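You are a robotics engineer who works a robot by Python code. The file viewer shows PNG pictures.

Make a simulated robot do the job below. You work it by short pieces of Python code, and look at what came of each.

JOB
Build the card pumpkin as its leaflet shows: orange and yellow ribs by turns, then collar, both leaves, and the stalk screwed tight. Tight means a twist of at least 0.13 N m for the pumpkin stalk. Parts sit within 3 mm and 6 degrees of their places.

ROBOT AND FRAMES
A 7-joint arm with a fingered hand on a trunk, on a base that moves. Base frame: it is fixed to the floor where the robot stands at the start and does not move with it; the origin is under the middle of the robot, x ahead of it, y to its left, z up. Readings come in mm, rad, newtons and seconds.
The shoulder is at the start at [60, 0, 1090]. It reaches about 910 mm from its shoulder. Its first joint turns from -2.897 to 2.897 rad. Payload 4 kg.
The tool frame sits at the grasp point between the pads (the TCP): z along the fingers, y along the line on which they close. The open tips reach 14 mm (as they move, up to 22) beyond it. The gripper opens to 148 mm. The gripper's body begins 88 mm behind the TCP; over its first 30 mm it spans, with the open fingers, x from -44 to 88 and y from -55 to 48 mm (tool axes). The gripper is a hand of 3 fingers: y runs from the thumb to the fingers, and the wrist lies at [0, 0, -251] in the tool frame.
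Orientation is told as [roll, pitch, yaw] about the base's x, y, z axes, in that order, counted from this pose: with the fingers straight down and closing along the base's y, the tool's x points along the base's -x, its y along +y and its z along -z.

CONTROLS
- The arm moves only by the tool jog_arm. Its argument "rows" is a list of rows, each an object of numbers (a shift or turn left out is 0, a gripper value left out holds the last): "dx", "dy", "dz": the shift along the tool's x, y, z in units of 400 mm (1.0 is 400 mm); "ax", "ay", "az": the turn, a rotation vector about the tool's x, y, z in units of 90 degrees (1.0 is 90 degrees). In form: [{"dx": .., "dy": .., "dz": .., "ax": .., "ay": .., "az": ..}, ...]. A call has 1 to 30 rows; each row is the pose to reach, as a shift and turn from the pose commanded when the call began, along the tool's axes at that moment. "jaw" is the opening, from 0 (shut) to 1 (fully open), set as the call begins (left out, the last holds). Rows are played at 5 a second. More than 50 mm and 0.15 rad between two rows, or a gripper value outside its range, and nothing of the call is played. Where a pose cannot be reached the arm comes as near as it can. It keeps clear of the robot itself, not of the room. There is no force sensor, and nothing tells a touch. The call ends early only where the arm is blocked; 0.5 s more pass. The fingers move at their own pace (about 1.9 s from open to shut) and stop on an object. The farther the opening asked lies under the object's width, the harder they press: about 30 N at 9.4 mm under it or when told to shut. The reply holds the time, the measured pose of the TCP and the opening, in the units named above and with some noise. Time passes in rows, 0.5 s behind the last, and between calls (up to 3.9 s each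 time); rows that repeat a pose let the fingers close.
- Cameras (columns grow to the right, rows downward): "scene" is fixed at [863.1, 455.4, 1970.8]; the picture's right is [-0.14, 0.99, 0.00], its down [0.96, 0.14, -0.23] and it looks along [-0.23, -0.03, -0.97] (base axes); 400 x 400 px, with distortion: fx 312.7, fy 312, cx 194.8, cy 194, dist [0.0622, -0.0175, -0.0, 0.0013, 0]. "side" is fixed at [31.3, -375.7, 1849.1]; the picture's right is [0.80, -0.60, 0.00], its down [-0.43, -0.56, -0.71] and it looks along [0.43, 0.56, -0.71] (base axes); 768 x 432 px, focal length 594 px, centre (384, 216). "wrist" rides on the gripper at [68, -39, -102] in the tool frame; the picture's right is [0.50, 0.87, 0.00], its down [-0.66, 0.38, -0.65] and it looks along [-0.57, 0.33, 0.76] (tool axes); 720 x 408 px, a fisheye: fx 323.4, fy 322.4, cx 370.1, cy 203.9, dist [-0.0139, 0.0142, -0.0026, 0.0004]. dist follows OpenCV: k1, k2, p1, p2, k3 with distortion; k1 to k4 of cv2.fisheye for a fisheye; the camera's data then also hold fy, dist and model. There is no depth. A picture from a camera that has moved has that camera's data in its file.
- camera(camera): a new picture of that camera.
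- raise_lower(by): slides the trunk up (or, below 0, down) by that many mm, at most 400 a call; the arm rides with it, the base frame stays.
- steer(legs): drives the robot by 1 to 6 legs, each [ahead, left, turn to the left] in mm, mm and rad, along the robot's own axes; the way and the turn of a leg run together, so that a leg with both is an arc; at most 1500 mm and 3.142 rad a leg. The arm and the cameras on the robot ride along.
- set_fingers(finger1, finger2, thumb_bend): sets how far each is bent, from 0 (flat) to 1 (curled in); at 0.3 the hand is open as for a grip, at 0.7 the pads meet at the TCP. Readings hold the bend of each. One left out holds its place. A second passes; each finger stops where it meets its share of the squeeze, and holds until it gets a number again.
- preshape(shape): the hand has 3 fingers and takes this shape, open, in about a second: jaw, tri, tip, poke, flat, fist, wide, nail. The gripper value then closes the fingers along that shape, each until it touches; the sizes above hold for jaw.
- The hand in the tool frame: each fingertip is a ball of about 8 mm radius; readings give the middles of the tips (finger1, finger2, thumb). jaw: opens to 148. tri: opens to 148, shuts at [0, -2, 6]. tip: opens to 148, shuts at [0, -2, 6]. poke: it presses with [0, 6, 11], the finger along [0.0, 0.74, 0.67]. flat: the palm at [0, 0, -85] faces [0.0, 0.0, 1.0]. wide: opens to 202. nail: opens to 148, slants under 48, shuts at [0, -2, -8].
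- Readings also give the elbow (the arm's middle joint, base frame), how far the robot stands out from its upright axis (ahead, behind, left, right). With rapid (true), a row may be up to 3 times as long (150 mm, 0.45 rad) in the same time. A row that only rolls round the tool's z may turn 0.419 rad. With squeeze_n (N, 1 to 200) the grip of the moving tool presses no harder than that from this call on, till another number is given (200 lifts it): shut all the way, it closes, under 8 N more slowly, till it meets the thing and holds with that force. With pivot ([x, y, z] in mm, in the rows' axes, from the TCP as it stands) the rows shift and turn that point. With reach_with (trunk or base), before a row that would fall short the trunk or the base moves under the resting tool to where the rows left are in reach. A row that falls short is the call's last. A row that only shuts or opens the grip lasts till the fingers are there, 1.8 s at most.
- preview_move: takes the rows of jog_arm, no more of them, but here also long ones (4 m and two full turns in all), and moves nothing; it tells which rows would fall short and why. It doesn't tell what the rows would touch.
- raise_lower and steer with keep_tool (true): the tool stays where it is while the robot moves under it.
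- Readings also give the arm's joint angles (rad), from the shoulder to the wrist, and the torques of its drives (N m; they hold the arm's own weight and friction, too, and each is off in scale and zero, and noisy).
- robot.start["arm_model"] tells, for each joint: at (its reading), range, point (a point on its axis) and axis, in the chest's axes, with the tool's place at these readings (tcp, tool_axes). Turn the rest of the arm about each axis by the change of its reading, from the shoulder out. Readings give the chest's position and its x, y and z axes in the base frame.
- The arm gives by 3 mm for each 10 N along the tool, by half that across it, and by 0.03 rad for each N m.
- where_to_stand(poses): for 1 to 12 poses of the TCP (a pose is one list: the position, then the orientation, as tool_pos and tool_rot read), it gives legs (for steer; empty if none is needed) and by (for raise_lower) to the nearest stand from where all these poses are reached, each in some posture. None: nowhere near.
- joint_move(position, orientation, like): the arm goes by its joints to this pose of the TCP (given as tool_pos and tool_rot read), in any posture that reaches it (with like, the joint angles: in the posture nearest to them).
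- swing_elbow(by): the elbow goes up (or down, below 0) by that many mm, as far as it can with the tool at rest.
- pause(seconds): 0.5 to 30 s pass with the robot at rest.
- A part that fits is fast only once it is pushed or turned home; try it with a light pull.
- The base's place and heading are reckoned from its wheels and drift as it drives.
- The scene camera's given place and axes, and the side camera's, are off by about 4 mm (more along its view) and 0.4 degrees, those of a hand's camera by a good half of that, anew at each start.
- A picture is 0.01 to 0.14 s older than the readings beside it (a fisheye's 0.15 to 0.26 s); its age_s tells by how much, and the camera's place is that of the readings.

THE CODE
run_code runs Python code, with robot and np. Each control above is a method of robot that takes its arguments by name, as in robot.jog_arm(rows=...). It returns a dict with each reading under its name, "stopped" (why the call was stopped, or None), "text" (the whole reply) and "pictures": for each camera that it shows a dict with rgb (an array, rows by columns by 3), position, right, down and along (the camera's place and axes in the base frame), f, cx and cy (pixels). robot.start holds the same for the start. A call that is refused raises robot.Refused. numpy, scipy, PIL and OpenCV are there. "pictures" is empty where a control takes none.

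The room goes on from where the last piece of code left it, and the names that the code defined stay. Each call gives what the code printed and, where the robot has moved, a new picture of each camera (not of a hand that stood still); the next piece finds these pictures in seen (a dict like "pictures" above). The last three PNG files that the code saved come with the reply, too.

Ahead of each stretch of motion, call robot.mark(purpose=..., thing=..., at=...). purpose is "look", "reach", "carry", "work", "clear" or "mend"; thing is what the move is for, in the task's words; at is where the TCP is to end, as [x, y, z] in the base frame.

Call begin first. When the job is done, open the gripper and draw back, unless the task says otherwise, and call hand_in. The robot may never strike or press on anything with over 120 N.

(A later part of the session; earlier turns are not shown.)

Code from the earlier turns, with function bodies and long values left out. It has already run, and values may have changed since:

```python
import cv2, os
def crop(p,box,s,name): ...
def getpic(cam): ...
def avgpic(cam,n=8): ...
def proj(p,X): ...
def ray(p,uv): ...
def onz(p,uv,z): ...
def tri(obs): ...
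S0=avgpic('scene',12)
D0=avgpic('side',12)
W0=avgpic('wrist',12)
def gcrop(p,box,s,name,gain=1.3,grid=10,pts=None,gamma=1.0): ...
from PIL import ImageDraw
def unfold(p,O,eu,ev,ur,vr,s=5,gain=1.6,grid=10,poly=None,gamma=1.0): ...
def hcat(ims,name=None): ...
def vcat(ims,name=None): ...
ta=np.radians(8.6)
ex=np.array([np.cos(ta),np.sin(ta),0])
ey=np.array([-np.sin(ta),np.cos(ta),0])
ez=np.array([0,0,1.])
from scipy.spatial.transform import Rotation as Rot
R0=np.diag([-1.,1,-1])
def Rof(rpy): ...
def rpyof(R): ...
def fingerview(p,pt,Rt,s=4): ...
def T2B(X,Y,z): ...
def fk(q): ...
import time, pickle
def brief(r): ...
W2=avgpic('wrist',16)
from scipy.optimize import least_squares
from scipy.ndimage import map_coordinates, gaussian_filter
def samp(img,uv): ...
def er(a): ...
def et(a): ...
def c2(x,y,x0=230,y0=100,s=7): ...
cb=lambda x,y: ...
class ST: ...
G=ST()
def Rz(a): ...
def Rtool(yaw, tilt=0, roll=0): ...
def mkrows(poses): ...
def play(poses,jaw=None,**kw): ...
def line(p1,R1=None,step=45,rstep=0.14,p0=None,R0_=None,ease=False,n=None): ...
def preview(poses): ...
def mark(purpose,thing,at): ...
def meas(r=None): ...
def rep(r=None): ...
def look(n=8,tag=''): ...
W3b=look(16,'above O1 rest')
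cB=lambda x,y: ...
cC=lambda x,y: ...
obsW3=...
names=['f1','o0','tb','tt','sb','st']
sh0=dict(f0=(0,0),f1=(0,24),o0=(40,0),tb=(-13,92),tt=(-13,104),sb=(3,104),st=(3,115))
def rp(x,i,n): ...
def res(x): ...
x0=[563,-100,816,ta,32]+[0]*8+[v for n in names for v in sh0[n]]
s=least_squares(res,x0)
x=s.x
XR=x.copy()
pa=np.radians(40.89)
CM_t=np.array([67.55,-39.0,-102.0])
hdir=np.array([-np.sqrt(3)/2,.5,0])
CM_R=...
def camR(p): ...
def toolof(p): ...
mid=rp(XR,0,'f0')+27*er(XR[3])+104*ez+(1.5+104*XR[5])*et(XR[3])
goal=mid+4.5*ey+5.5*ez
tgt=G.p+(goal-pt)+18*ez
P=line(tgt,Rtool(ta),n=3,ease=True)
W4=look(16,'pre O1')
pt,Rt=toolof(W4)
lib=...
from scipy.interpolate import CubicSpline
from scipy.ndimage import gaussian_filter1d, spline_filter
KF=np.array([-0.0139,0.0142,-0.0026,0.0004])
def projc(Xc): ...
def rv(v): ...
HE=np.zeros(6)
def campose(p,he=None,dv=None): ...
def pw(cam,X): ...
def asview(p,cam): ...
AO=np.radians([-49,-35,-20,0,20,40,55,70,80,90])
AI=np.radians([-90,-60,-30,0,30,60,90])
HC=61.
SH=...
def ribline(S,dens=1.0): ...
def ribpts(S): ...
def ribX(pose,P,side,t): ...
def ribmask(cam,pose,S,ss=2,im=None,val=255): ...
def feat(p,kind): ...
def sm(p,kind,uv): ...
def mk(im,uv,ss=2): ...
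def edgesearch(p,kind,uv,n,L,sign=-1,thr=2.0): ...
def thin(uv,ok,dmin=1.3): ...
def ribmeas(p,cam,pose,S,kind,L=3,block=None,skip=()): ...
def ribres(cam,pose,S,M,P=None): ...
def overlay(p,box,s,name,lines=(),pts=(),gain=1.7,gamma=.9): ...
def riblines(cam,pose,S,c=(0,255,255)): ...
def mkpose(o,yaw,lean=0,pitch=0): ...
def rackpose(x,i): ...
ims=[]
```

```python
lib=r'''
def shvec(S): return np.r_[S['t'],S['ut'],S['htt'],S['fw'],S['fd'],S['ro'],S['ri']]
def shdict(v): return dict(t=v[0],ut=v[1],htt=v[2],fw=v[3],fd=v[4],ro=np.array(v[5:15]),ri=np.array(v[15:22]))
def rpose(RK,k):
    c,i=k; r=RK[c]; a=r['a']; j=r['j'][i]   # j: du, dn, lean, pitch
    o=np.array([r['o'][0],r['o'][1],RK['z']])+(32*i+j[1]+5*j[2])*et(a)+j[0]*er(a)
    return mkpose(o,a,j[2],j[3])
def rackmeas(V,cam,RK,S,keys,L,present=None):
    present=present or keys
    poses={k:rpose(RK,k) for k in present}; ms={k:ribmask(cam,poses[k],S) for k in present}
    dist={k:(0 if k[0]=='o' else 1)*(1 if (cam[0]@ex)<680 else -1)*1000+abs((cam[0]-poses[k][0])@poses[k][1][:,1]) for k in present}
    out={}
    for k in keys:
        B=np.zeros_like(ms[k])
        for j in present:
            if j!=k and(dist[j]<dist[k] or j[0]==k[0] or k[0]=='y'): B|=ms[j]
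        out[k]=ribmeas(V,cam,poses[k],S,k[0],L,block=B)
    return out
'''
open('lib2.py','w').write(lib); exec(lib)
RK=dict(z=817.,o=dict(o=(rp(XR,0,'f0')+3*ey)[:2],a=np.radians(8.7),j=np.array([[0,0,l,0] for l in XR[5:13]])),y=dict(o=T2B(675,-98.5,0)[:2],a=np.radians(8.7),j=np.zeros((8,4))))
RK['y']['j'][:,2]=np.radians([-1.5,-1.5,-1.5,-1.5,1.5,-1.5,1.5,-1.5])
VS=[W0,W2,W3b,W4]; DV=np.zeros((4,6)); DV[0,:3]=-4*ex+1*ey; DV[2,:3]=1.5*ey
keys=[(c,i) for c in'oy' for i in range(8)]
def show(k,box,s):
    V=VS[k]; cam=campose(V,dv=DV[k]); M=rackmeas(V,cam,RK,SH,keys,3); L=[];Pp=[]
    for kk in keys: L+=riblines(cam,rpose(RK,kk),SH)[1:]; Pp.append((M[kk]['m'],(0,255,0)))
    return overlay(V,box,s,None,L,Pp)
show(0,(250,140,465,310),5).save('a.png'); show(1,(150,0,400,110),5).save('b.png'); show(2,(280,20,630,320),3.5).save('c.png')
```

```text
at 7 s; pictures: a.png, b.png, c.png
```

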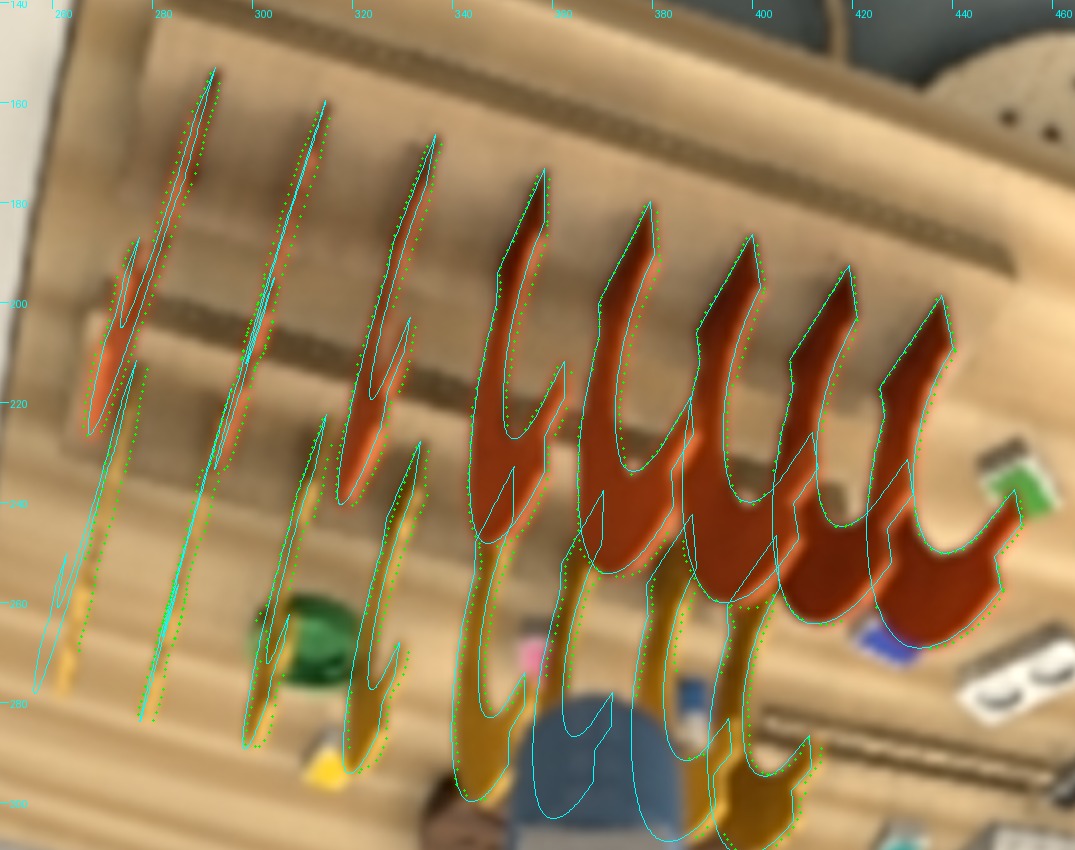

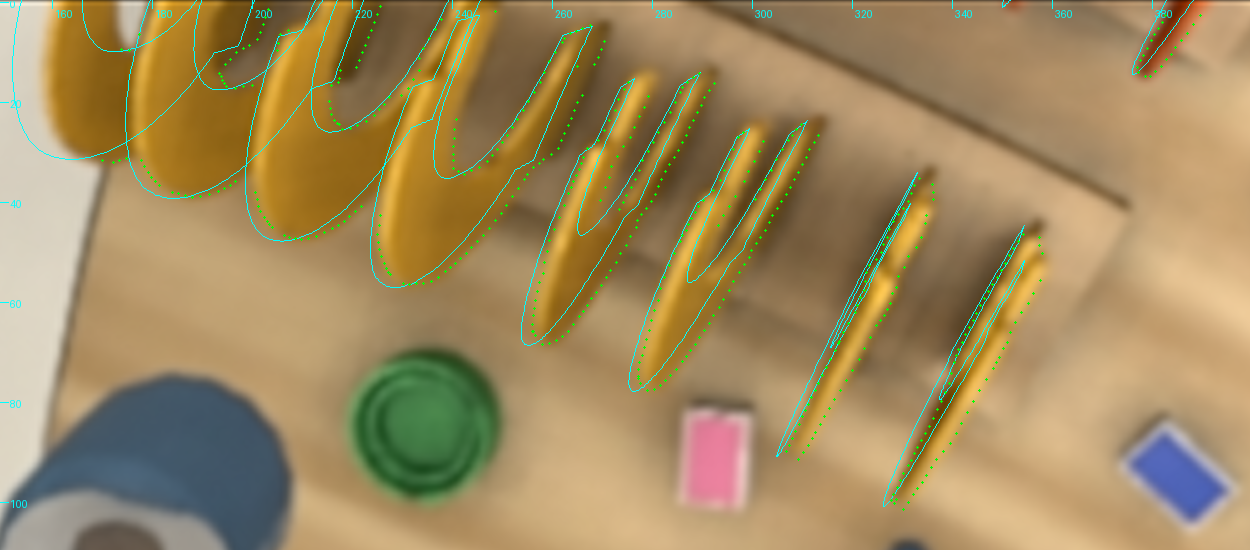

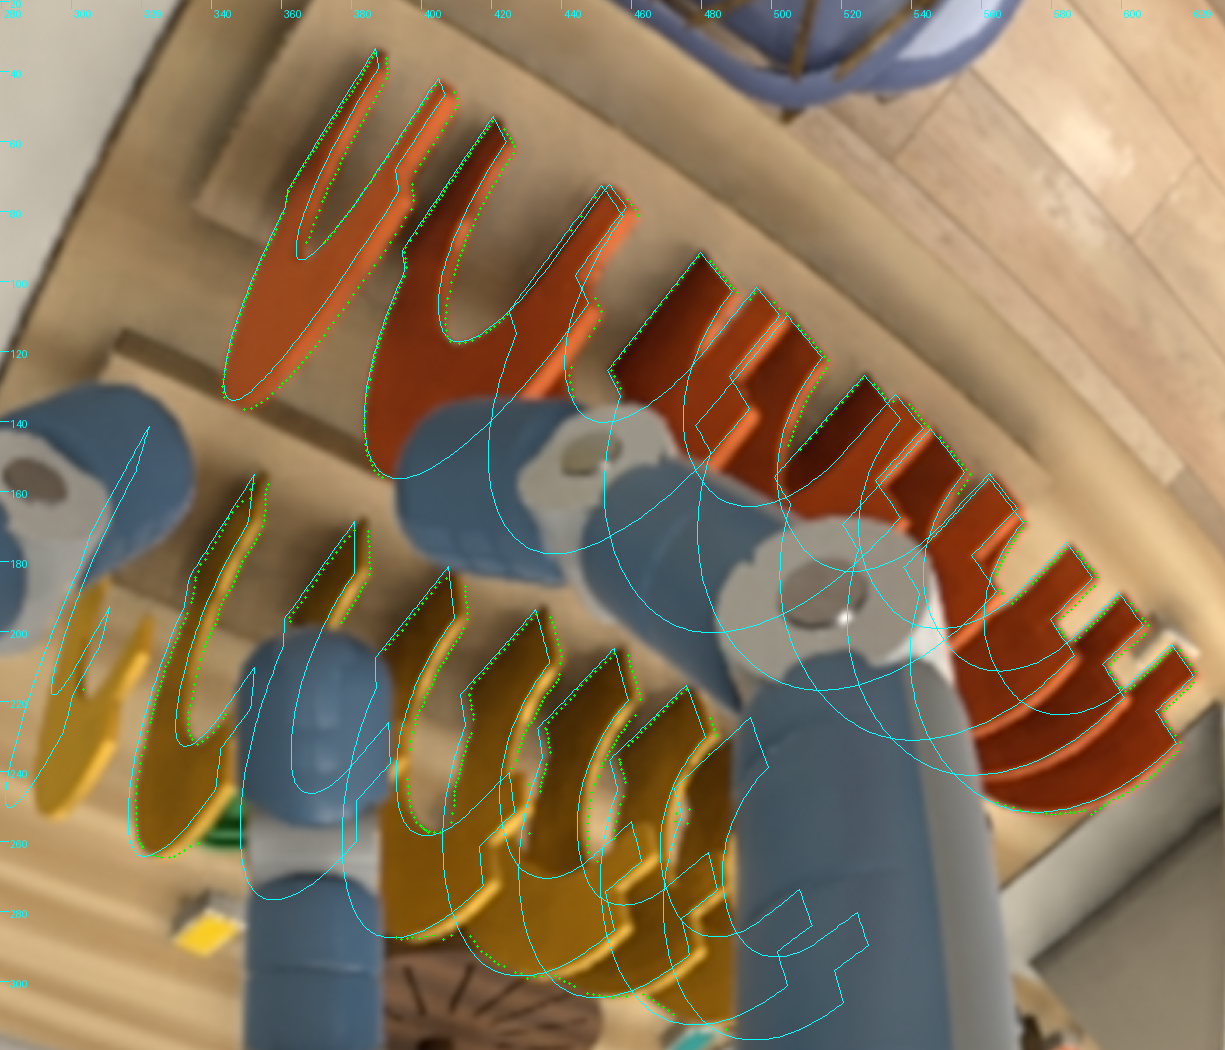

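```python
lib=r'''
def gn(f,x,eps,it=3,c=0.35):
    # f returns (data residuals in px, prior residuals in sigmas); robust Gauss-Newton, data sigma ~0.5 px (samples are correlated)
    x=np.array(x,float); eps=np.broadcast_to(eps,x.shape)
    for k in range(it):
        d,p=f(x); r=np.r_[d/0.5,p]
        if k==0 or k==it-1 or it>3:
            J=np.empty((len(r),len(x)))
            for j in range(len(x)):
                y=x.copy(); y[j]+=eps[j]; d2,p2=f(y); J[:,j]=(np.r_[d2/0.5,p2]-r)/eps[j]
        dx=np.zeros(len(x))
        for q in range(4):
            e=(r+J@dx)[:len(d)]*0.5; cc=max(c,np.median(np.abs(e))*1.5); w=np.r_[1/(1+(e/cc)**2),np.ones(len(p))]
            H=J.T@(J*w[:,None]); dx=-np.linalg.solve(H+1e-12*np.eye(len(x)),J.T@(w*r))
        x=x+dx
    return x,np.linalg.inv(H)
'''
open('lib3.py','w').write(lib); exec(lib)
RK['y']['j'][0,2]=np.radians(1.5); RK['y']['o']=RK['y']['o']+1.5*ey[:2]
def pack(): return np.r_[shvec(SH),RK['z'],RK['o']['o'],RK['o']['a'],RK['y']['o'],RK['y']['a'],RK['o']['j'].ravel(),RK['y']['j'].ravel(),DV.ravel()]
def unpack(x):
    S=shdict(x[:22]); K=dict(z=x[22],o=dict(o=x[23:25],a=x[25],j=x[29:61].reshape(8,4)),y=dict(o=x[26:28],a=x[28],j=x[61:93].reshape(8,4))); return S,K,x[93:].reshape(-1,6)
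S00=shvec(SH); sgv=np.array([[5,5,1,.002,.002,.005]]+[[.9,.9,.9,.002,.002,.002]]*3)
t0=time.time()
for L in(3,2,1.5):
    MM=[rackmeas(V,campose(V,dv=DV[k]),RK,SH,keys,L) for k,V in enumerate(VS)]
    def f(x):
        S,K,D=unpack(x); P=ribpts(S)[0]; o=[]; ps={k:rpose(K,k) for k in keys}
        for k,V in enumerate(VS):
            cam=campose(V,dv=D[k])
            for kk in keys:
                if len(MM[k][kk]['i']): o.append(ribres(cam,ps[kk],S,MM[k][kk],P))
        sj=np.array([.3,.15,.03,.002])
        return np.concatenate(o),np.r_[(x[:22]-S00)/np.r_[1,2,2,2,.01,[3]*17],(K['o']['j']/sj).ravel(),(K['y']['j']/sj).ravel(),(D/sgv).ravel(),np.diff(S['ro'],3)/1.5,np.diff(S['ri'],3)/3]
    x,C=gn(f,pack(),1e-4,2); SH,RK,DV=unpack(x); d=f(x)[0]; print(len(d),np.median(np.abs(d)),time.time()-t0)
print(SH); print(RK['z'],[(RK[c]['o']@ex[:2],RK[c]['o']@ey[:2],np.degrees(RK[c]['a'])) for c in'oy'])
for c in'oy': print(RK[c]['j'].T*np.array([1,1,57.3,57.3])[:,None])
print(DV*[1,1,1,1e3,1e3,1e3])
ims=[]
for k,box in((2,(330,20,470,160)),(3,(320,35,460,185))):
    V=VS[k];cam=campose(V,dv=DV[k]); L=[];Pp=[]
    for i in(0,1): L+=riblines(cam,rpose(RK,('o',i)),SH); Pp.append((MM[k][('o',i)]['m'],(0,255,0)))
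    ims.append(overlay(V,box,5,None,L,Pp))
hcat(ims,'a.png')
P=ribpts(SH)[0]; print(P[:100:6].round(1).tolist())
```

```text
3919 0.19105288457561137 2.1686065196990967
4154 0.1847159421807681 3.9207959175109863
4158 0.18458528983654734 5.294785022735596
{'t': np.float64(2.6449206711277906), 'ut': np.float64(-13.79184744414992), 'htt': np.float64(105.33657707406641), 'fw': np.float64(39.92566501683317), 'fd': np.float64(-4.534469058659513e-05), 'ro': array([61.37, 61.28, 60.78, 60.53, 60.39, 60.22, 59.67, 58.6 , 57.47, 55.58]), 'ri': array([36.94, 35.46, 34.81, 33.84, 33.27, 33.38, 33.68])}
815.9098039091411 [(np.float64(558.3783525550704), np.float64(-98.56717863557874), np.float64(8.862504267151289)), (np.float64(673.7063955658424), np.float64(-97.9272150125501), np.float64(9.059547563368541))]
[[ 0.2   0.17  0.17 -0.07 -0.11 -0.1  -0.18 -0.08]
 [-0.08 -0.08 -0.01 -0.09  0.13  0.08  0.04  0.01]
 [-1.67 -1.6  -1.42  1.74  1.68  1.67 -1.48 -1.39]
 [-0.06 -0.04  0.01  0.01 -0.02 -0.02 -0.   -0.11]]
[[-0.07 -0.15 -0.03  0.02 -0.1   0.09  0.11  0.13]
 [ 0.19 -0.07 -0.12  0.08  0.03 -0.01  0.   -0.11]
 [ 1.46 -1.63 -1.57 -1.81  1.45 -1.77  1.96 -1.37]
 [ 0.03 -0.01 -0.01  0.01  0.03 -0.05  0.02  0.04]]
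[[-6.5   1.16 -0.76 -1.91 -2.13 -0.32]
 [ 0.19 -0.07 -0.29 -0.76 -0.34 -0.81]
 [-0.33  0.87 -0.98  0.16  0.12  0.61]
 [ 0.35 -0.84  1.89 -1.46 -0.57  0.48]]
[[39.9, 14.4], [46.4, 20.7], [51.6, 28.1], [55.6, 36.2], [58.4, 44.7], [60.1, 53.4], [60.5, 62.4], [59.6, 71.2], [57.4, 79.8], [54.0, 88.1], [49.3, 95.7], [43.6, 102.4], [36.8, 108.1], [29.3, 112.6], [21.2, 115.8], [12.7, 117.4], [4.2, 117.3]]
at 7 s; pictures: a.png
```

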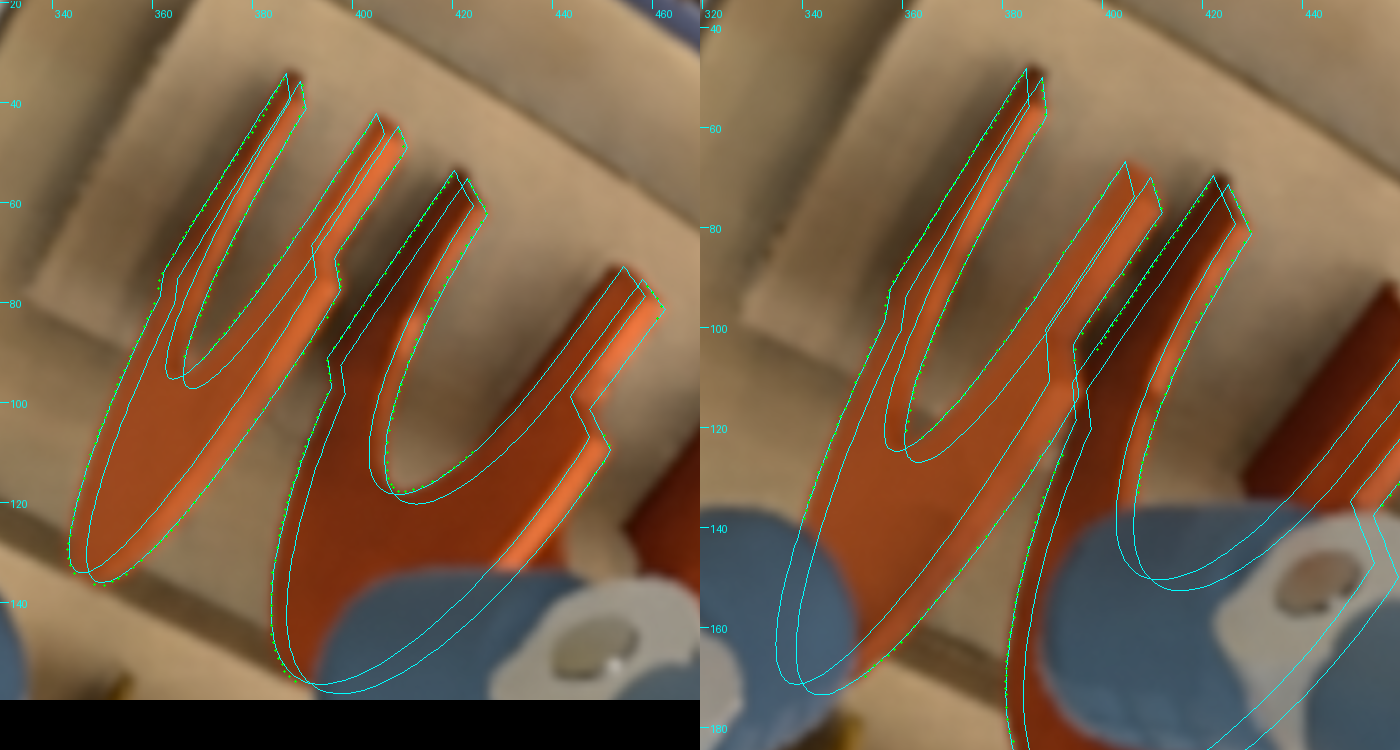

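```python
from matplotlib.path import Path as MPath
```

```text
Traceback (most recent call last):
  File "code22", line 2, in <module>
    from matplotlib.path import Path as MPath
ModuleNotFoundError: No module named 'matplotlib'
at 7 s; pictures: none, as the robot has not moved
```

```python
lib=r'''
def sdf2(poly,Q):
    A=poly; B=np.roll(poly,-1,0); D=B-A; W=Q[:,None]-A[None]; t=np.clip((W*D).sum(2)/((D*D).sum(1)+1e-12),0,1)
    d=np.linalg.norm(W-t[...,None]*D,axis=2).min(1)
    c=((A[None,:,1]>Q[:,1:2])!=(B[None,:,1]>Q[:,1:2]))&(Q[:,:1]<D[None,:,0]*(Q[:,1:2]-A[None,:,1])/(D[None,:,1]+1e-12)+A[None,:,0])
    return np.where(c.sum(1)%2==1,-d,d)
def fingerpts(rho):
    # sample points (tool frame) and radii of the three fingers; rho = tip radius (finger1, finger2, thumb)
    out=[]
    for az,r,th in((30,rho[0],0),(150,rho[1],0),(-90,rho[2],1)):
        e=er(np.radians(az)); k=r-17.2
        s1,s2=np.radians((25-.62*k,39.5-.9*k) if th else (37.5-.8*k,24.6-.7*k)); l1,l2=(26.3,31) if th else (24.5,31.7)
        a=np.array([r,5.8]); b=a+l1*np.array([np.sin(s1),-np.cos(s1)]); c=b+l2*np.array([np.sin(s2),-np.cos(s2)]); d=np.array([34,-93.])
        Q=np.vstack([np.linspace(a,b,12),np.linspace(b,c,8),np.linspace(c,d,6)]); rad=np.r_[np.linspace(8,9,12),[9]*8,[10]*6]
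        out.append((Q[:,:1]*e+Q[:,1:]*np.array([0,0,1.]),rad))
    return out
def ribdist(pose,X,poly,t=2.6):
    L=(X-pose[0])@pose[1]; a=sdf2(poly,L[:,[0,2]]); b=np.abs(L[:,1])-t/2
    return np.hypot(np.maximum(a,0),np.maximum(b,0))+np.minimum(np.maximum(a,b),0)
'''
open('lib4.py','w').write(lib); exec(lib)
poly=ribpts(SH)[0][::2]
def besth(uc,tilt,marg=3):
    for h in np.arange(117,60,-.25):
        Q=np.array([uc,h])+np.outer([-10.7,0,10.7],[np.cos(tilt),-np.sin(tilt)])
        if (sdf2(poly,Q)<-marg).all(): return h
def clear(uc,h,tilt,up,rho=(12.4,12.4,12.4)):
    R=Rtool(0,tilt); p=np.array([30.8+uc,0,h+up])-R@np.array([0,-3.1,5.8]); o=[]
    for Q,rad in fingerpts(rho):
        X=p+Q@R.T; o.append(min((ribdist(mkpose(30.8*er(a),a),X,poly)-rad).min() for a in np.radians([-22.5,22.5])))
    return np.array(o)
for tilt in (0,5,10,15,20,25,30,35,40):
    best=None
    for uc in np.arange(15,48,2.):
        h=besth(uc,np.radians(tilt))
        if h is None: continue
        c=clear(uc,h,np.radians(tilt),0)
        if best is None or c[2]>best[0]: best=(c[2],uc,h)
    _,uc,h=best
    print(tilt,uc,h,'f1,f2,thumb at home',clear(uc,h,np.radians(tilt),0),'4 up',clear(uc,h,np.radians(tilt),4),'7 up',clear(uc,h,np.radians(tilt),7),'home, opened',clear(uc,h,np.radians(tilt),0,(15,15,15)))
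for uc in (20,23,26,29,32): h=besth(uc,0); print(uc,h,[round(clear(uc,h,0,up)[2],1) for up in(0,2,4,6,8)])
```

```text
0 39.0 89.5 f1,f2,thumb at home [-9.79 12.07 -0.85] 4 up [-9.79 12.38  0.75] 7 up [-9.13 12.6   1.96] home, opened [-9.95 12.03 -2.17]
5 39.0 90.5 f1,f2,thumb at home [-10.03  12.27   0.51] 4 up [-8.48 12.5   2.  ] 7 up [-7.3 12.7  3.1] home, opened [-9.98 12.17 -0.86]
10 41.0 88.0 f1,f2,thumb at home [-8.41 13.12  1.84] 4 up [-7.   13.3   3.12] 7 up [-6.15 13.43  4.1 ] home, opened [-9.21 12.97  0.44]
15 41.0 89.25 f1,f2,thumb at home [-6.22 13.19  3.07] 4 up [-5.19 13.31  4.22] 7 up [-3.63 13.42  5.1 ] home, opened [-7.66 12.97  1.62]
20 43.0 86.25 f1,f2,thumb at home [-4.62 13.95  4.28] 4 up [-3.85 14.03  5.26] 7 up [-2.43 14.11  6.04] home, opened [-6.03 13.68  2.81]
25 45.0 82.75 f1,f2,thumb at home [-3.07 14.68  5.47] 4 up [-2.46 14.72  6.31] 7 up [-1.22 14.76  6.98] home, opened [-4.34 14.35  3.98]
30 45.0 85.0 f1,f2,thumb at home [-1.37 14.61  6.57] 4 up [ 0.17 14.62  7.32] 7 up [ 1.29 14.65  7.91] home, opened [-2.23 14.21  4.95]
35 47.0 80.75 f1,f2,thumb at home [ 0.08 15.24  7.65] 4 up [ 1.34 15.24  8.24] 7 up [ 2.34 15.24  8.7 ] home, opened [-0.82 14.75  5.99]
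40 47.0 83.5 f1,f2,thumb at home [ 2.54 15.03  8.52] 4 up [ 3.67 15.03  9.06] 7 up [ 4.54 15.03  9.48] home, opened [ 1.56 14.49  6.76]
20 108.25 [np.float64(-3.1), np.float64(-2.2), np.float64(-1.3), np.float64(-0.3), np.float64(0.5)]
23 106.5 [np.float64(-2.5), np.float64(-1.5), np.float64(-0.7), np.float64(0.2), np.float64(1.1)]
26 104.25 [np.float64(-2.0), np.float64(-1.1), np.float64(-0.2), np.float64(0.6), np.float64(1.5)]
29 101.75 [np.float64(-1.5), np.float64(-0.7), np.float64(0.2), np.float64(1.1), np.float64(1.9)]
32 98.75 [np.float64(-1.2), np.float64(-0.3), np.float64(0.5), np.float64(1.4), np.float64(2.2)]
at 7 s; pictures: none, as the robot has not moved
```

```python
hcat([gcrop(W0,(0,150,200,400),3,None,gain=2.2,grid=20),gcrop(W0,(560,200,720,408),3,None,gain=2.2,grid=20)],'a.png')
hcat([gcrop(W2,(0,60,200,400),2.5,None,gain=2.2,grid=20),gcrop(W2,(560,180,720,408),3.5,None,gain=2.2,grid=20)],'b.png')
vcat([gcrop(D0,(100,0,400,110),4,None,gain=2,grid=20),gcrop(D0,(560,170,768,330),4,None,gain=2,grid=20)],'c.png')
```

```text
at 7 s; pictures: a.png, b.png, c.png
```

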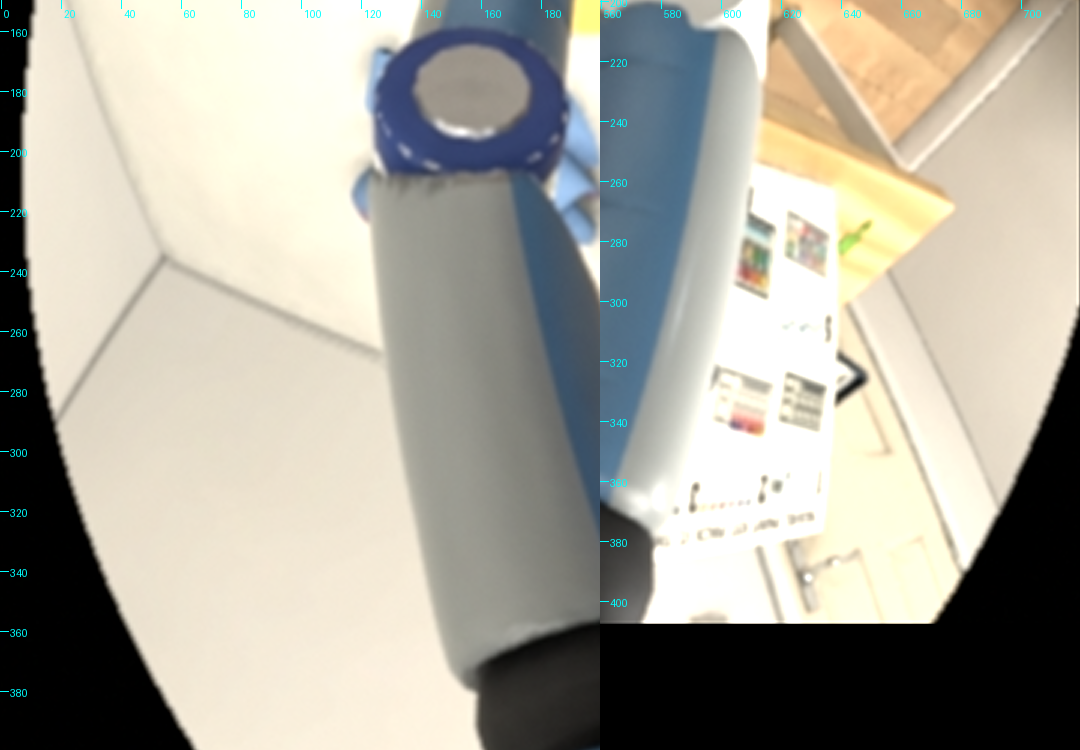

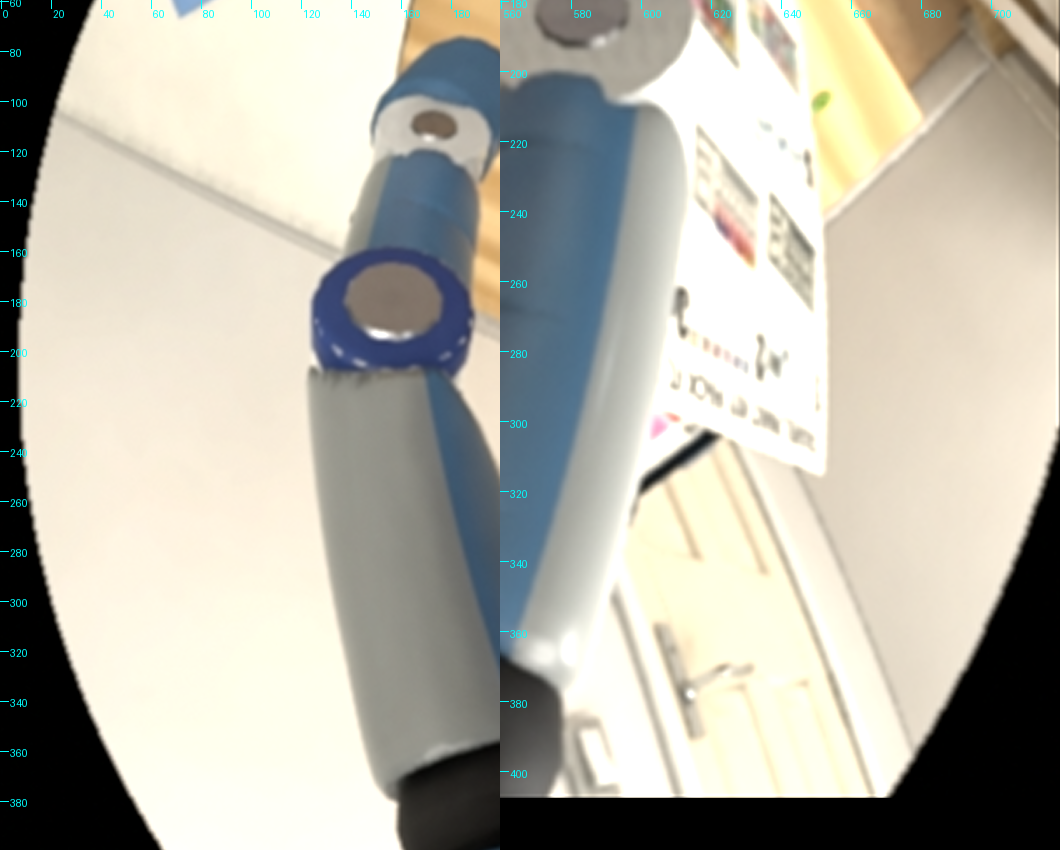

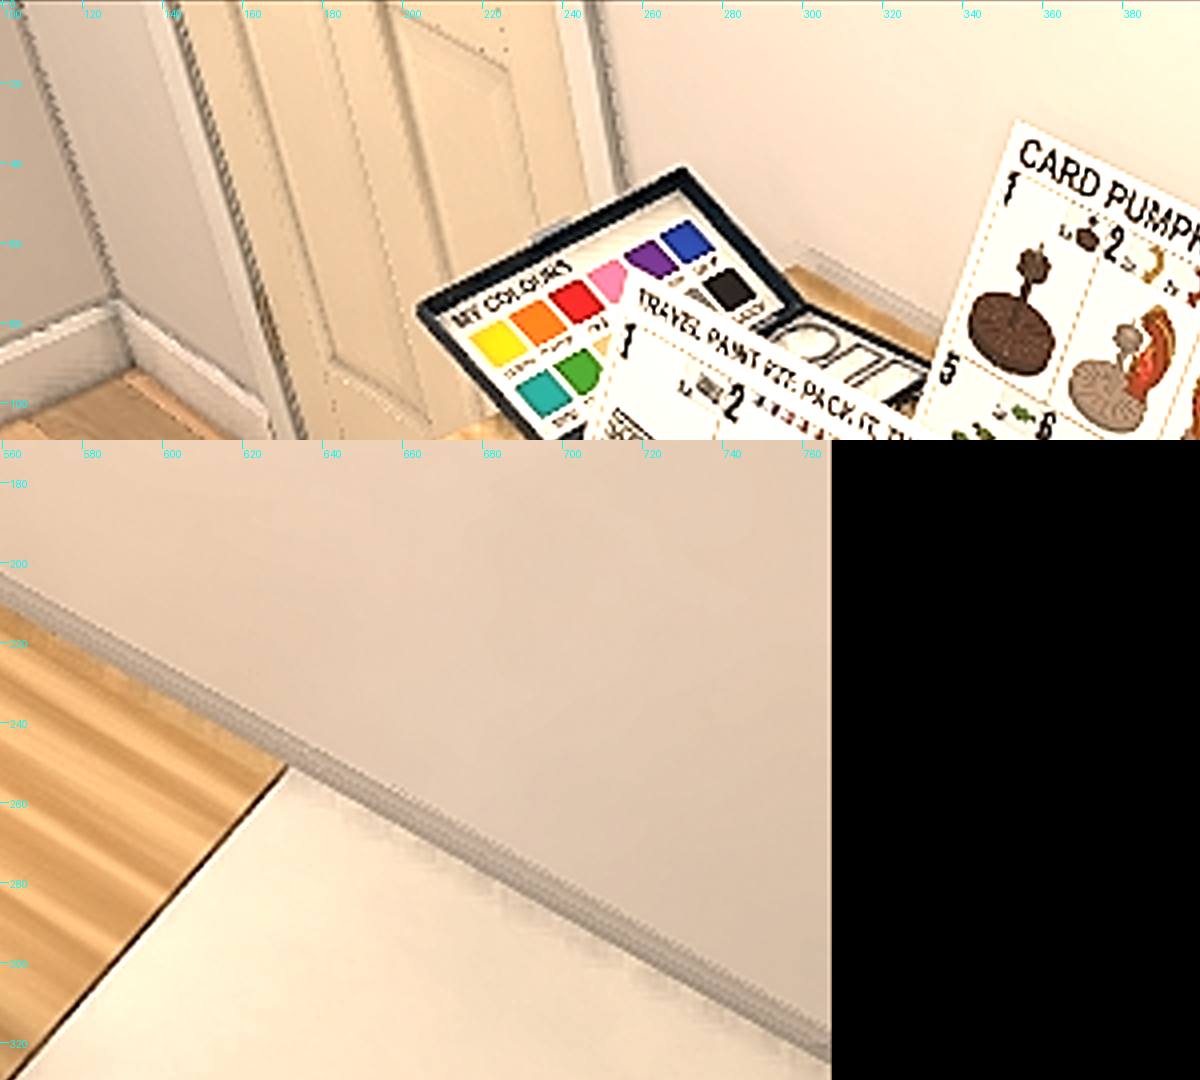

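```python
TB=lambda P:np.c_[np.atleast_2d(P)@ex,np.atleast_2d(P)@ey,np.atleast_2d(P)[:,2]]
print('baseboard foot',TB(onz(D0,[(132.5,92.8),(145,101),(158,109.5)],0)))
print('table far edge',TB(onz(D0,[(298,66.2),(325,81),(561,211),(631,251)],805)))
print('W0 corner at counter',TB(onz(W0,[(54,236),(100,257),(125,267.5)],805)))
print('scene far edge',TB(onz(S0,[(62,309),(120,308),(180,306)],805)))
print(TB(np.array([872,281.6,0])))
for q in (0.0,):
    pass
```

```text
baseboard foot [[1013.95 2597.89    0.  ]
 [1021.26 2475.78    0.  ]
 [1028.74 2353.39    0.  ]]
table far edge [[1027.09 1053.54  805.  ]
 [1029.81  921.49  805.  ]
 [1045.82   49.5   805.  ]
 [1045.12 -141.74  805.  ]]
W0 corner at counter [[1048.38 -735.79  805.  ]
 [1048.37 -554.77  805.  ]
 [1049.2  -469.99  805.  ]]
scene far edge [[1054.81 -141.27  805.  ]
 [1055.12   58.7   805.  ]
 [1050.98  268.21  805.  ]]
[[904.3  148.04   0.  ]]
at 7 s; pictures: none, as the robot has not moved
```

```python
def grasp(pose,uc,h,tilt,yoff=-3.1,roll=0.):
    o,R=pose; yaw=np.arctan2(R[1,0],R[0,0]); Rt=Rtool(yaw,tilt,roll)
    return o+uc*R[:,0]+h*R[:,2]-Rt@np.array([0,yoff,5.8]),Rt
def handclear(p,R,rho,poses):
    return np.array([min((ribdist(q,p+Q@R.T,poly)-rad).min() for q in poses) for Q,rad in fingerpts(rho)])
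for k in [('o',0),('o',2),('o',5),('y',0)]:
    po=rpose(RK,k); nb=rpose(RK,(k[0],k[1]+1))
    for rho in(17.3,15.5,12.4):
        p,R=grasp(po,39,89.5,0,-3.5); print(k,rho,'own',handclear(p,R,[rho]*3,[po]),'next',handclear(p,R,[rho]*3,[nb]))
BC=np.array([872,281.6,822.]); BA=np.radians(7.9)
for th,tl in((-90,0),(-67.5,15),(-45,5),(-22.5,0),(0,0),(22.5,0),(45,5),(67.5,15)):
    a=BA+np.radians(th); p,R=grasp(mkpose(BC+30.8*er(a)+15*ez,a),39,89.5,np.radians(tl))
    print(th,end=' '); r=robot.preview_move(rows=mkrows([(G.p+150*ez,G.R),(T2B(800,0,1050),Rtool(a)),(p,R)])); print(r['text'].split('\n')[0])
```

```text
('o', 0) 17.3 own [2.85 2.86 4.49] next [-0.47  9.48 36.59]
('o', 0) 15.5 own [1.95 1.94 2.69] next [-0.22  9.73 34.79]
('o', 0) 12.4 own [ 0.4  0.4 -0.4] next [ 0.35 10.15 31.69]
('o', 2) 17.3 own [2.85 2.86 4.5 ] next [ 5.76 14.33 41.61]
('o', 2) 15.5 own [1.95 1.95 2.7 ] next [ 6.14 14.64 39.81]
('o', 2) 12.4 own [ 0.4  0.4 -0.4] next [ 6.88 15.1  36.71]
('o', 5) 17.3 own [2.84 2.88 4.49] next [-5.72  4.58 31.26]
('o', 5) 15.5 own [1.95 1.95 2.69] next [-5.14  4.84 29.46]
('o', 5) 12.4 own [ 0.4  0.4 -0.4] next [-4.55  5.27 26.36]
('y', 0) 17.3 own [2.85 2.88 4.5 ] next [-5.91  4.49 31.14]
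('y', 0) 15.5 own [1.95 1.95 2.7 ] next [-5.33  4.75 29.34]
('y', 0) 12.4 own [ 0.4  0.4 -0.4] next [-4.72  5.18 26.24]
-90 every row is in reach
-67.5 every row is in reach
-45 every row is in reach
-22.5 every row is in reach
0 every row is in reach
22.5 every row is in reach
45 every row is in reach
67.5 every row is in reach
at 7 s; pictures: scene, wrist, side
```

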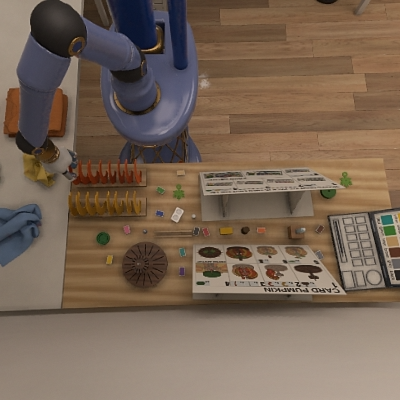

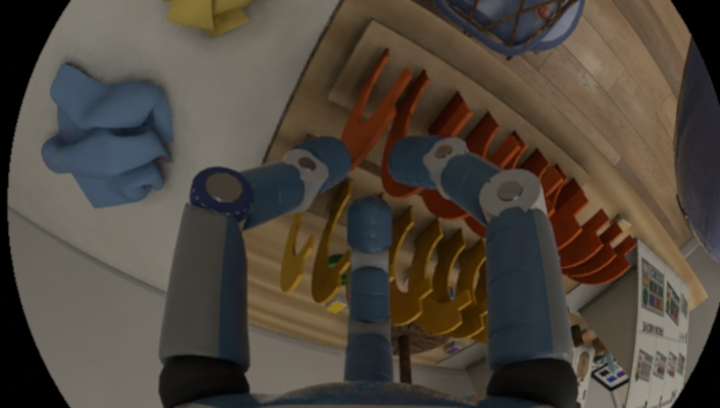

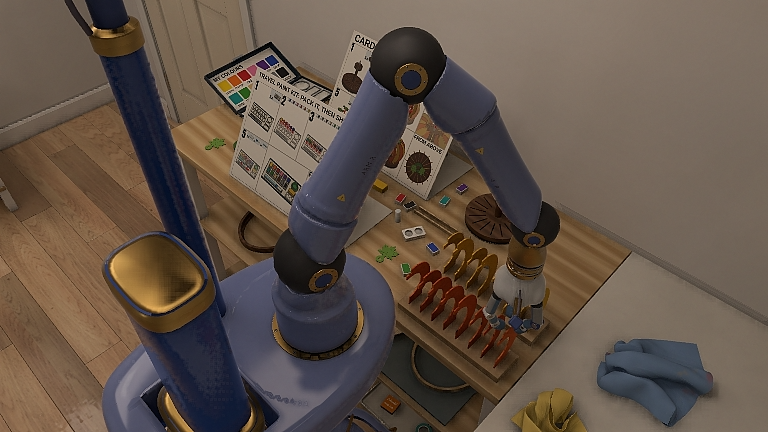

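```python
def tooltrue(V,dv):
    t,R=campose(V,dv=dv); Rt=R@CM_R.T; return t-Rt@CM_t,Rt
def upright(k):
    c,i=k; r=RK[c]; return mkpose(np.array([*r['o'],RK['z']])+32*i*et(r['a']),r['a'])
pt,Rt=tooltrue(W4,DV[3]); off=pt-G.p; print(off,1000*Rot.from_matrix(Rt@G.R.T).as_rotvec())
goal,Rg=grasp(upright(('o',0)),39,89.5,0,-3.3); tgt=goal-off; Rc=Rz(0.0025)@Rg
print(G.p,tgt)
mark('reach','orange rib 1',goal)
mid=G.p+(tgt-G.p)*np.array([.7,.7,.3])
P=[(mid,Rc),(tgt+6*ez,Rc),(tgt,Rc)]
r=play(P); rep()
r=play([(tgt,Rc)],jaw=0.0); rep()
W5=look(16,'grip O1')
gcrop(W5,(290,10,490,230),5,'b.png',gain=1.6,grid=10)
```

```text
[-0.45 -1.68  0.88] [-1.99  2.06 -2.71]
[593.29  -6.66 944.19] [605.32  -3.01 910.33]
t 8.0 stop None pos [605.5  -3.3 910.1] err [ 0.18 -0.29 -0.23] rot err(mrad) [-1.14  0.83 -0.18] w 18.7 bend [0.65, 0.65, 0.65] 
  tips [[15.0, 9.0, 5.8], [-14.8, 9.6, 6.5], [-0.1, -16.9, 5.9]] q [0.34, 0.494, -0.394, 2.225, 0.394, 0.49, -2.625] tq [0.06, -8.32, -1.03, -3.18, 0.12, -0.09, -0.02] trunk 5.0
t 9.1 stop None pos [605.7  -3.2 910.5] err [ 0.38 -0.19  0.17] rot err(mrad) [-0.83 -1.14 -0.18] w 2.4 bend [0.69, 0.7, 0.69] 
  tips [[8.4, 6.3, 5.2], [-6.6, 5.4, 6.4], [0.0, -10.0, 5.5]] q [0.342, 0.49, -0.394, 2.227, 0.394, 0.49, -2.625] tq [-0.02, -7.69, -1.24, -3.44, 0.0, -0.04, 0.04] trunk 5.0
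at 9 s; pictures: scene, wrist, side, b.png
```

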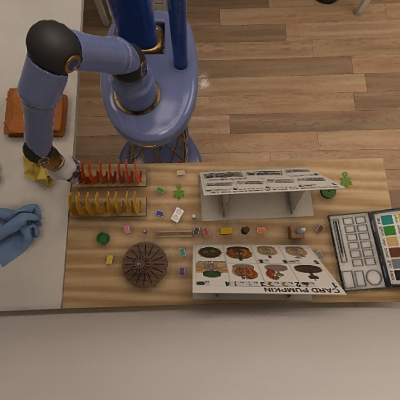

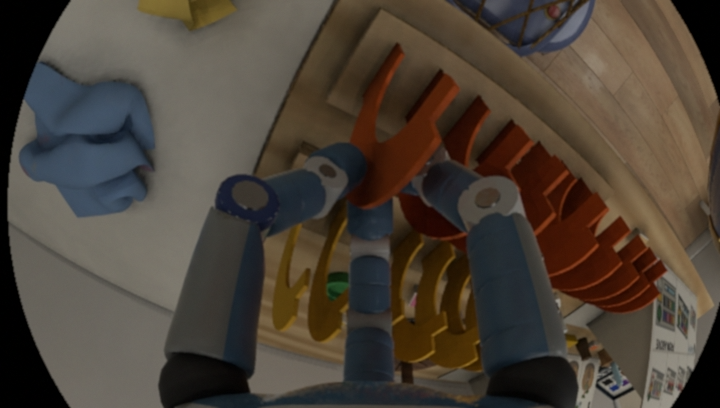

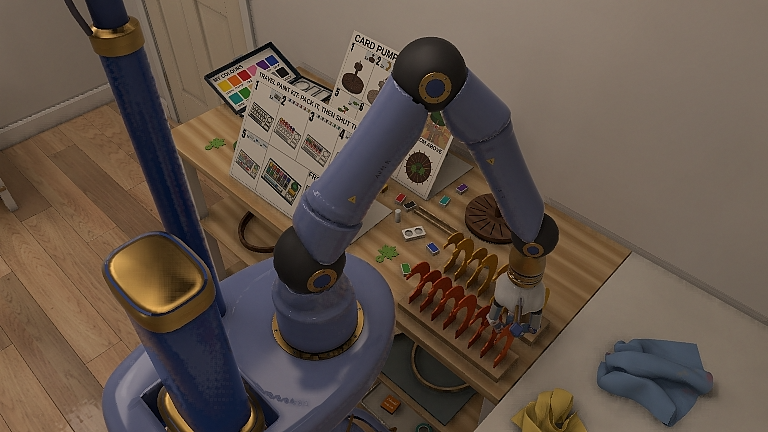

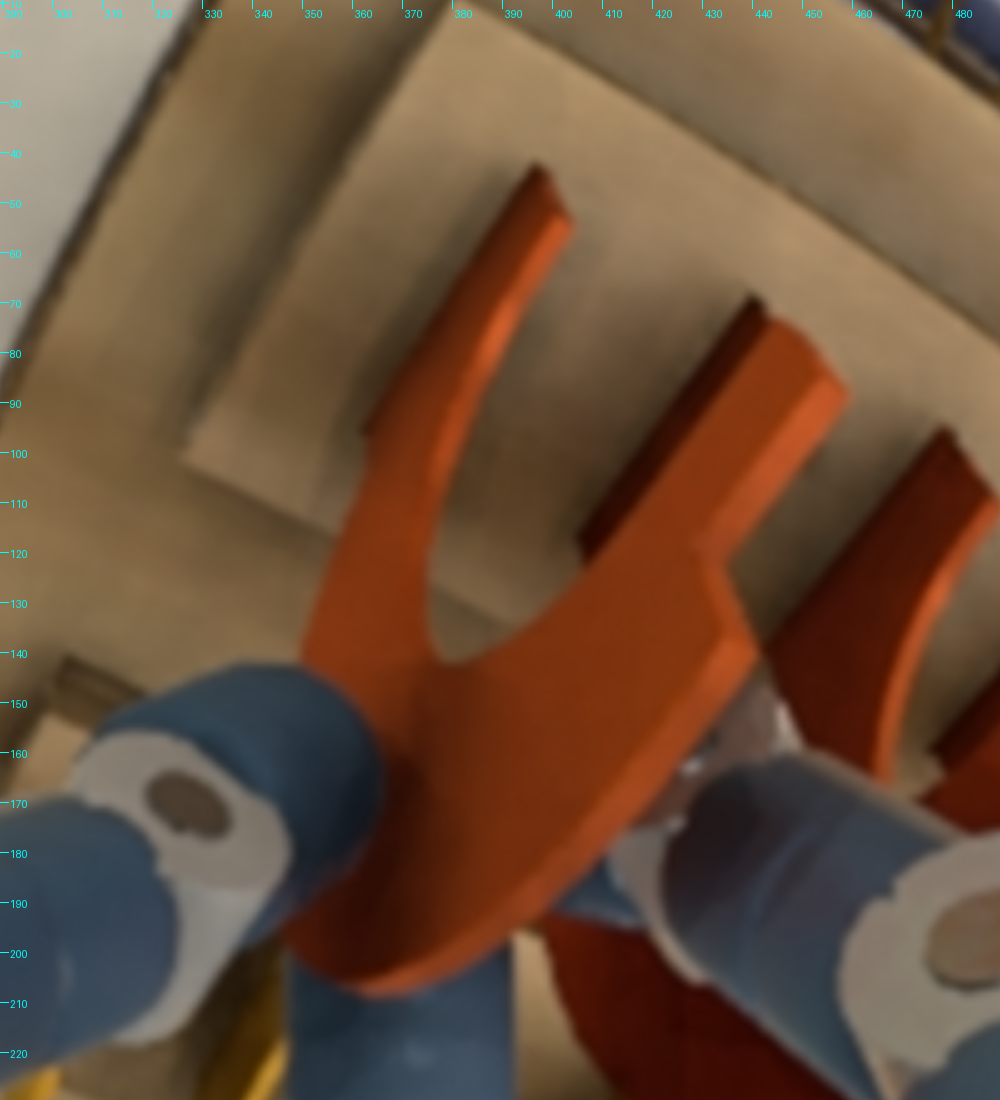

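```python
lib=r'''
def dpose(pose,x,piv=(30,0,80)):
    o,R=pose; c=o+R@np.array(piv,float); R2=R@rv(x[3:6]); return (c+R@x[:3]-R2@np.array(piv,float),R2)
def fitrib(V,cam,pose0,S,kind,Ls=(5,3,1.5,1.5),block=None,sig=(2,2,2,.05,.03,.05),skip=(),freefd=False):
    x=np.zeros(7); S=dict(S); fd0=S['fd']
    for L in Ls:
        S['fd']=fd0+x[6]; M=ribmeas(V,cam,dpose(pose0,x),S,kind,L,block,skip); P0=ribpts(S)[0]
        def f(x):
            S2=dict(S); S2['fd']=fd0+x[6]
            return ribres(cam,dpose(pose0,x),S2,M,None if freefd else P0),x/np.r_[sig,10 if freefd else 1e-3]
        x,C=gn(f,x,1e-4,2,c=0.35 if L<2.5 else 1.5)
    d=f(x)[0]; S['fd']=fd0+x[6]
    return dict(pose=dpose(pose0,x),M=M,med=np.median(np.abs(d)),n=len(d),x=x,sd=np.sqrt(np.diag(C)),S=S,d=d)
def rel(A,B): return (A[1].T@(B[0]-A[0]),A[1].T@B[1])
def comp(A,B): return (A[0]+A[1]@B[0],A[1]@B[1])
def inv(A): return (-A[1].T@A[0],A[1].T)
def camtool(cam): Rt=cam[1]@CM_R.T; return (cam[0]-Rt@CM_t,Rt)
def inhand(H):
    # where the pinch point lies on the rib, and the rib's attitude against the tool
    g=H[1].T@(np.array([0,-2.0,5.8])-H[0]); return 'pinch (u,n,h) %s  rot(deg) %s'%(g,np.degrees(Rot.from_matrix(R0.T@H[1].T).as_rotvec()*-1))
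'''
open('lib5.py','w').write(lib); exec(lib)
cam=campose(W5); print(camtool(cam)[0]-G.p)
F=fitrib(W5,cam,upright(('o',0)),SH,'o'); H=rel(camtool(cam),F['pose']); print(F['n'],F['med'],F['x'],F['sd'],inhand(H)); H5=H
a=overlay(W5,(330,30,480,220),5,None,riblines(cam,F['pose'],SH),[(F['M']['m'],(0,255,0))])
mark('carry','orange rib 1',BC+70*er(BA-np.pi/2)+110*ez)
p0=G.p.copy(); r=play([(p0+z*ez,G.R) for z in(3,10,22,34,40,40)]); rep()
W6=look(16,'lifted O1'); cam=campose(W6); S=dict(SH,fd=10)
F=fitrib(W6,cam,comp(camtool(cam),H),S,'o',freefd=True); H=rel(camtool(cam),F['pose']); print(F['n'],F['med'],F['x'],F['sd'],inhand(H),F['S']['fd']); H6=H
hcat([a,overlay(W6,(330,30,480,220),5,None,riblines(cam,F['pose'],F['S']),[(F['M']['m'],(0,255,0))])],'a.png')
gcrop(W6,(320,10,440,130),8,'b.png',gain=1.6,grid=10)
```

```text
[-0.43 -1.77 -0.94]
133 0.2972375904693547 [ 0.23  1.96 -6.59 -0.01 -0.01  0.    0.  ] [0.16 0.19 0.75 0.   0.   0.   0.  ] pinch (u,n,h) [38.85 -0.99 94.2 ]  rot(deg) [ 0.73 -0.47 -0.11]
t 10.6 stop None pos [606.7  -4.5 950.1] err [ 1.38 -1.49 -0.23] rot err(mrad) [-0.83 -1.14 -0.18] w 0.7 bend [0.71, 0.71, 0.7] 
  tips [[4.2, 4.2, 3.5], [-4.7, 5.5, 4.9], [-0.5, -6.9, 5.6]] q [0.283, 0.387, -0.459, 2.215, 0.302, 0.599, -2.543] tq [-0.47, -7.39, -1.33, -4.03, -0.03, 0.03, 0.08] trunk 5.0
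128 0.11084406499840432 [-0.01  2.12  4.62  0.01 -0.   -0.02  0.38] [0.14 0.2  0.67 0.   0.   0.   0.63] pinch (u,n,h) [38.93 -2.85 89.6 ]  rot(deg) [ 0.38 -0.51  1.25] 10.375136479118147
at 11 s; pictures: scene, wrist, side, a.png, b.png
```

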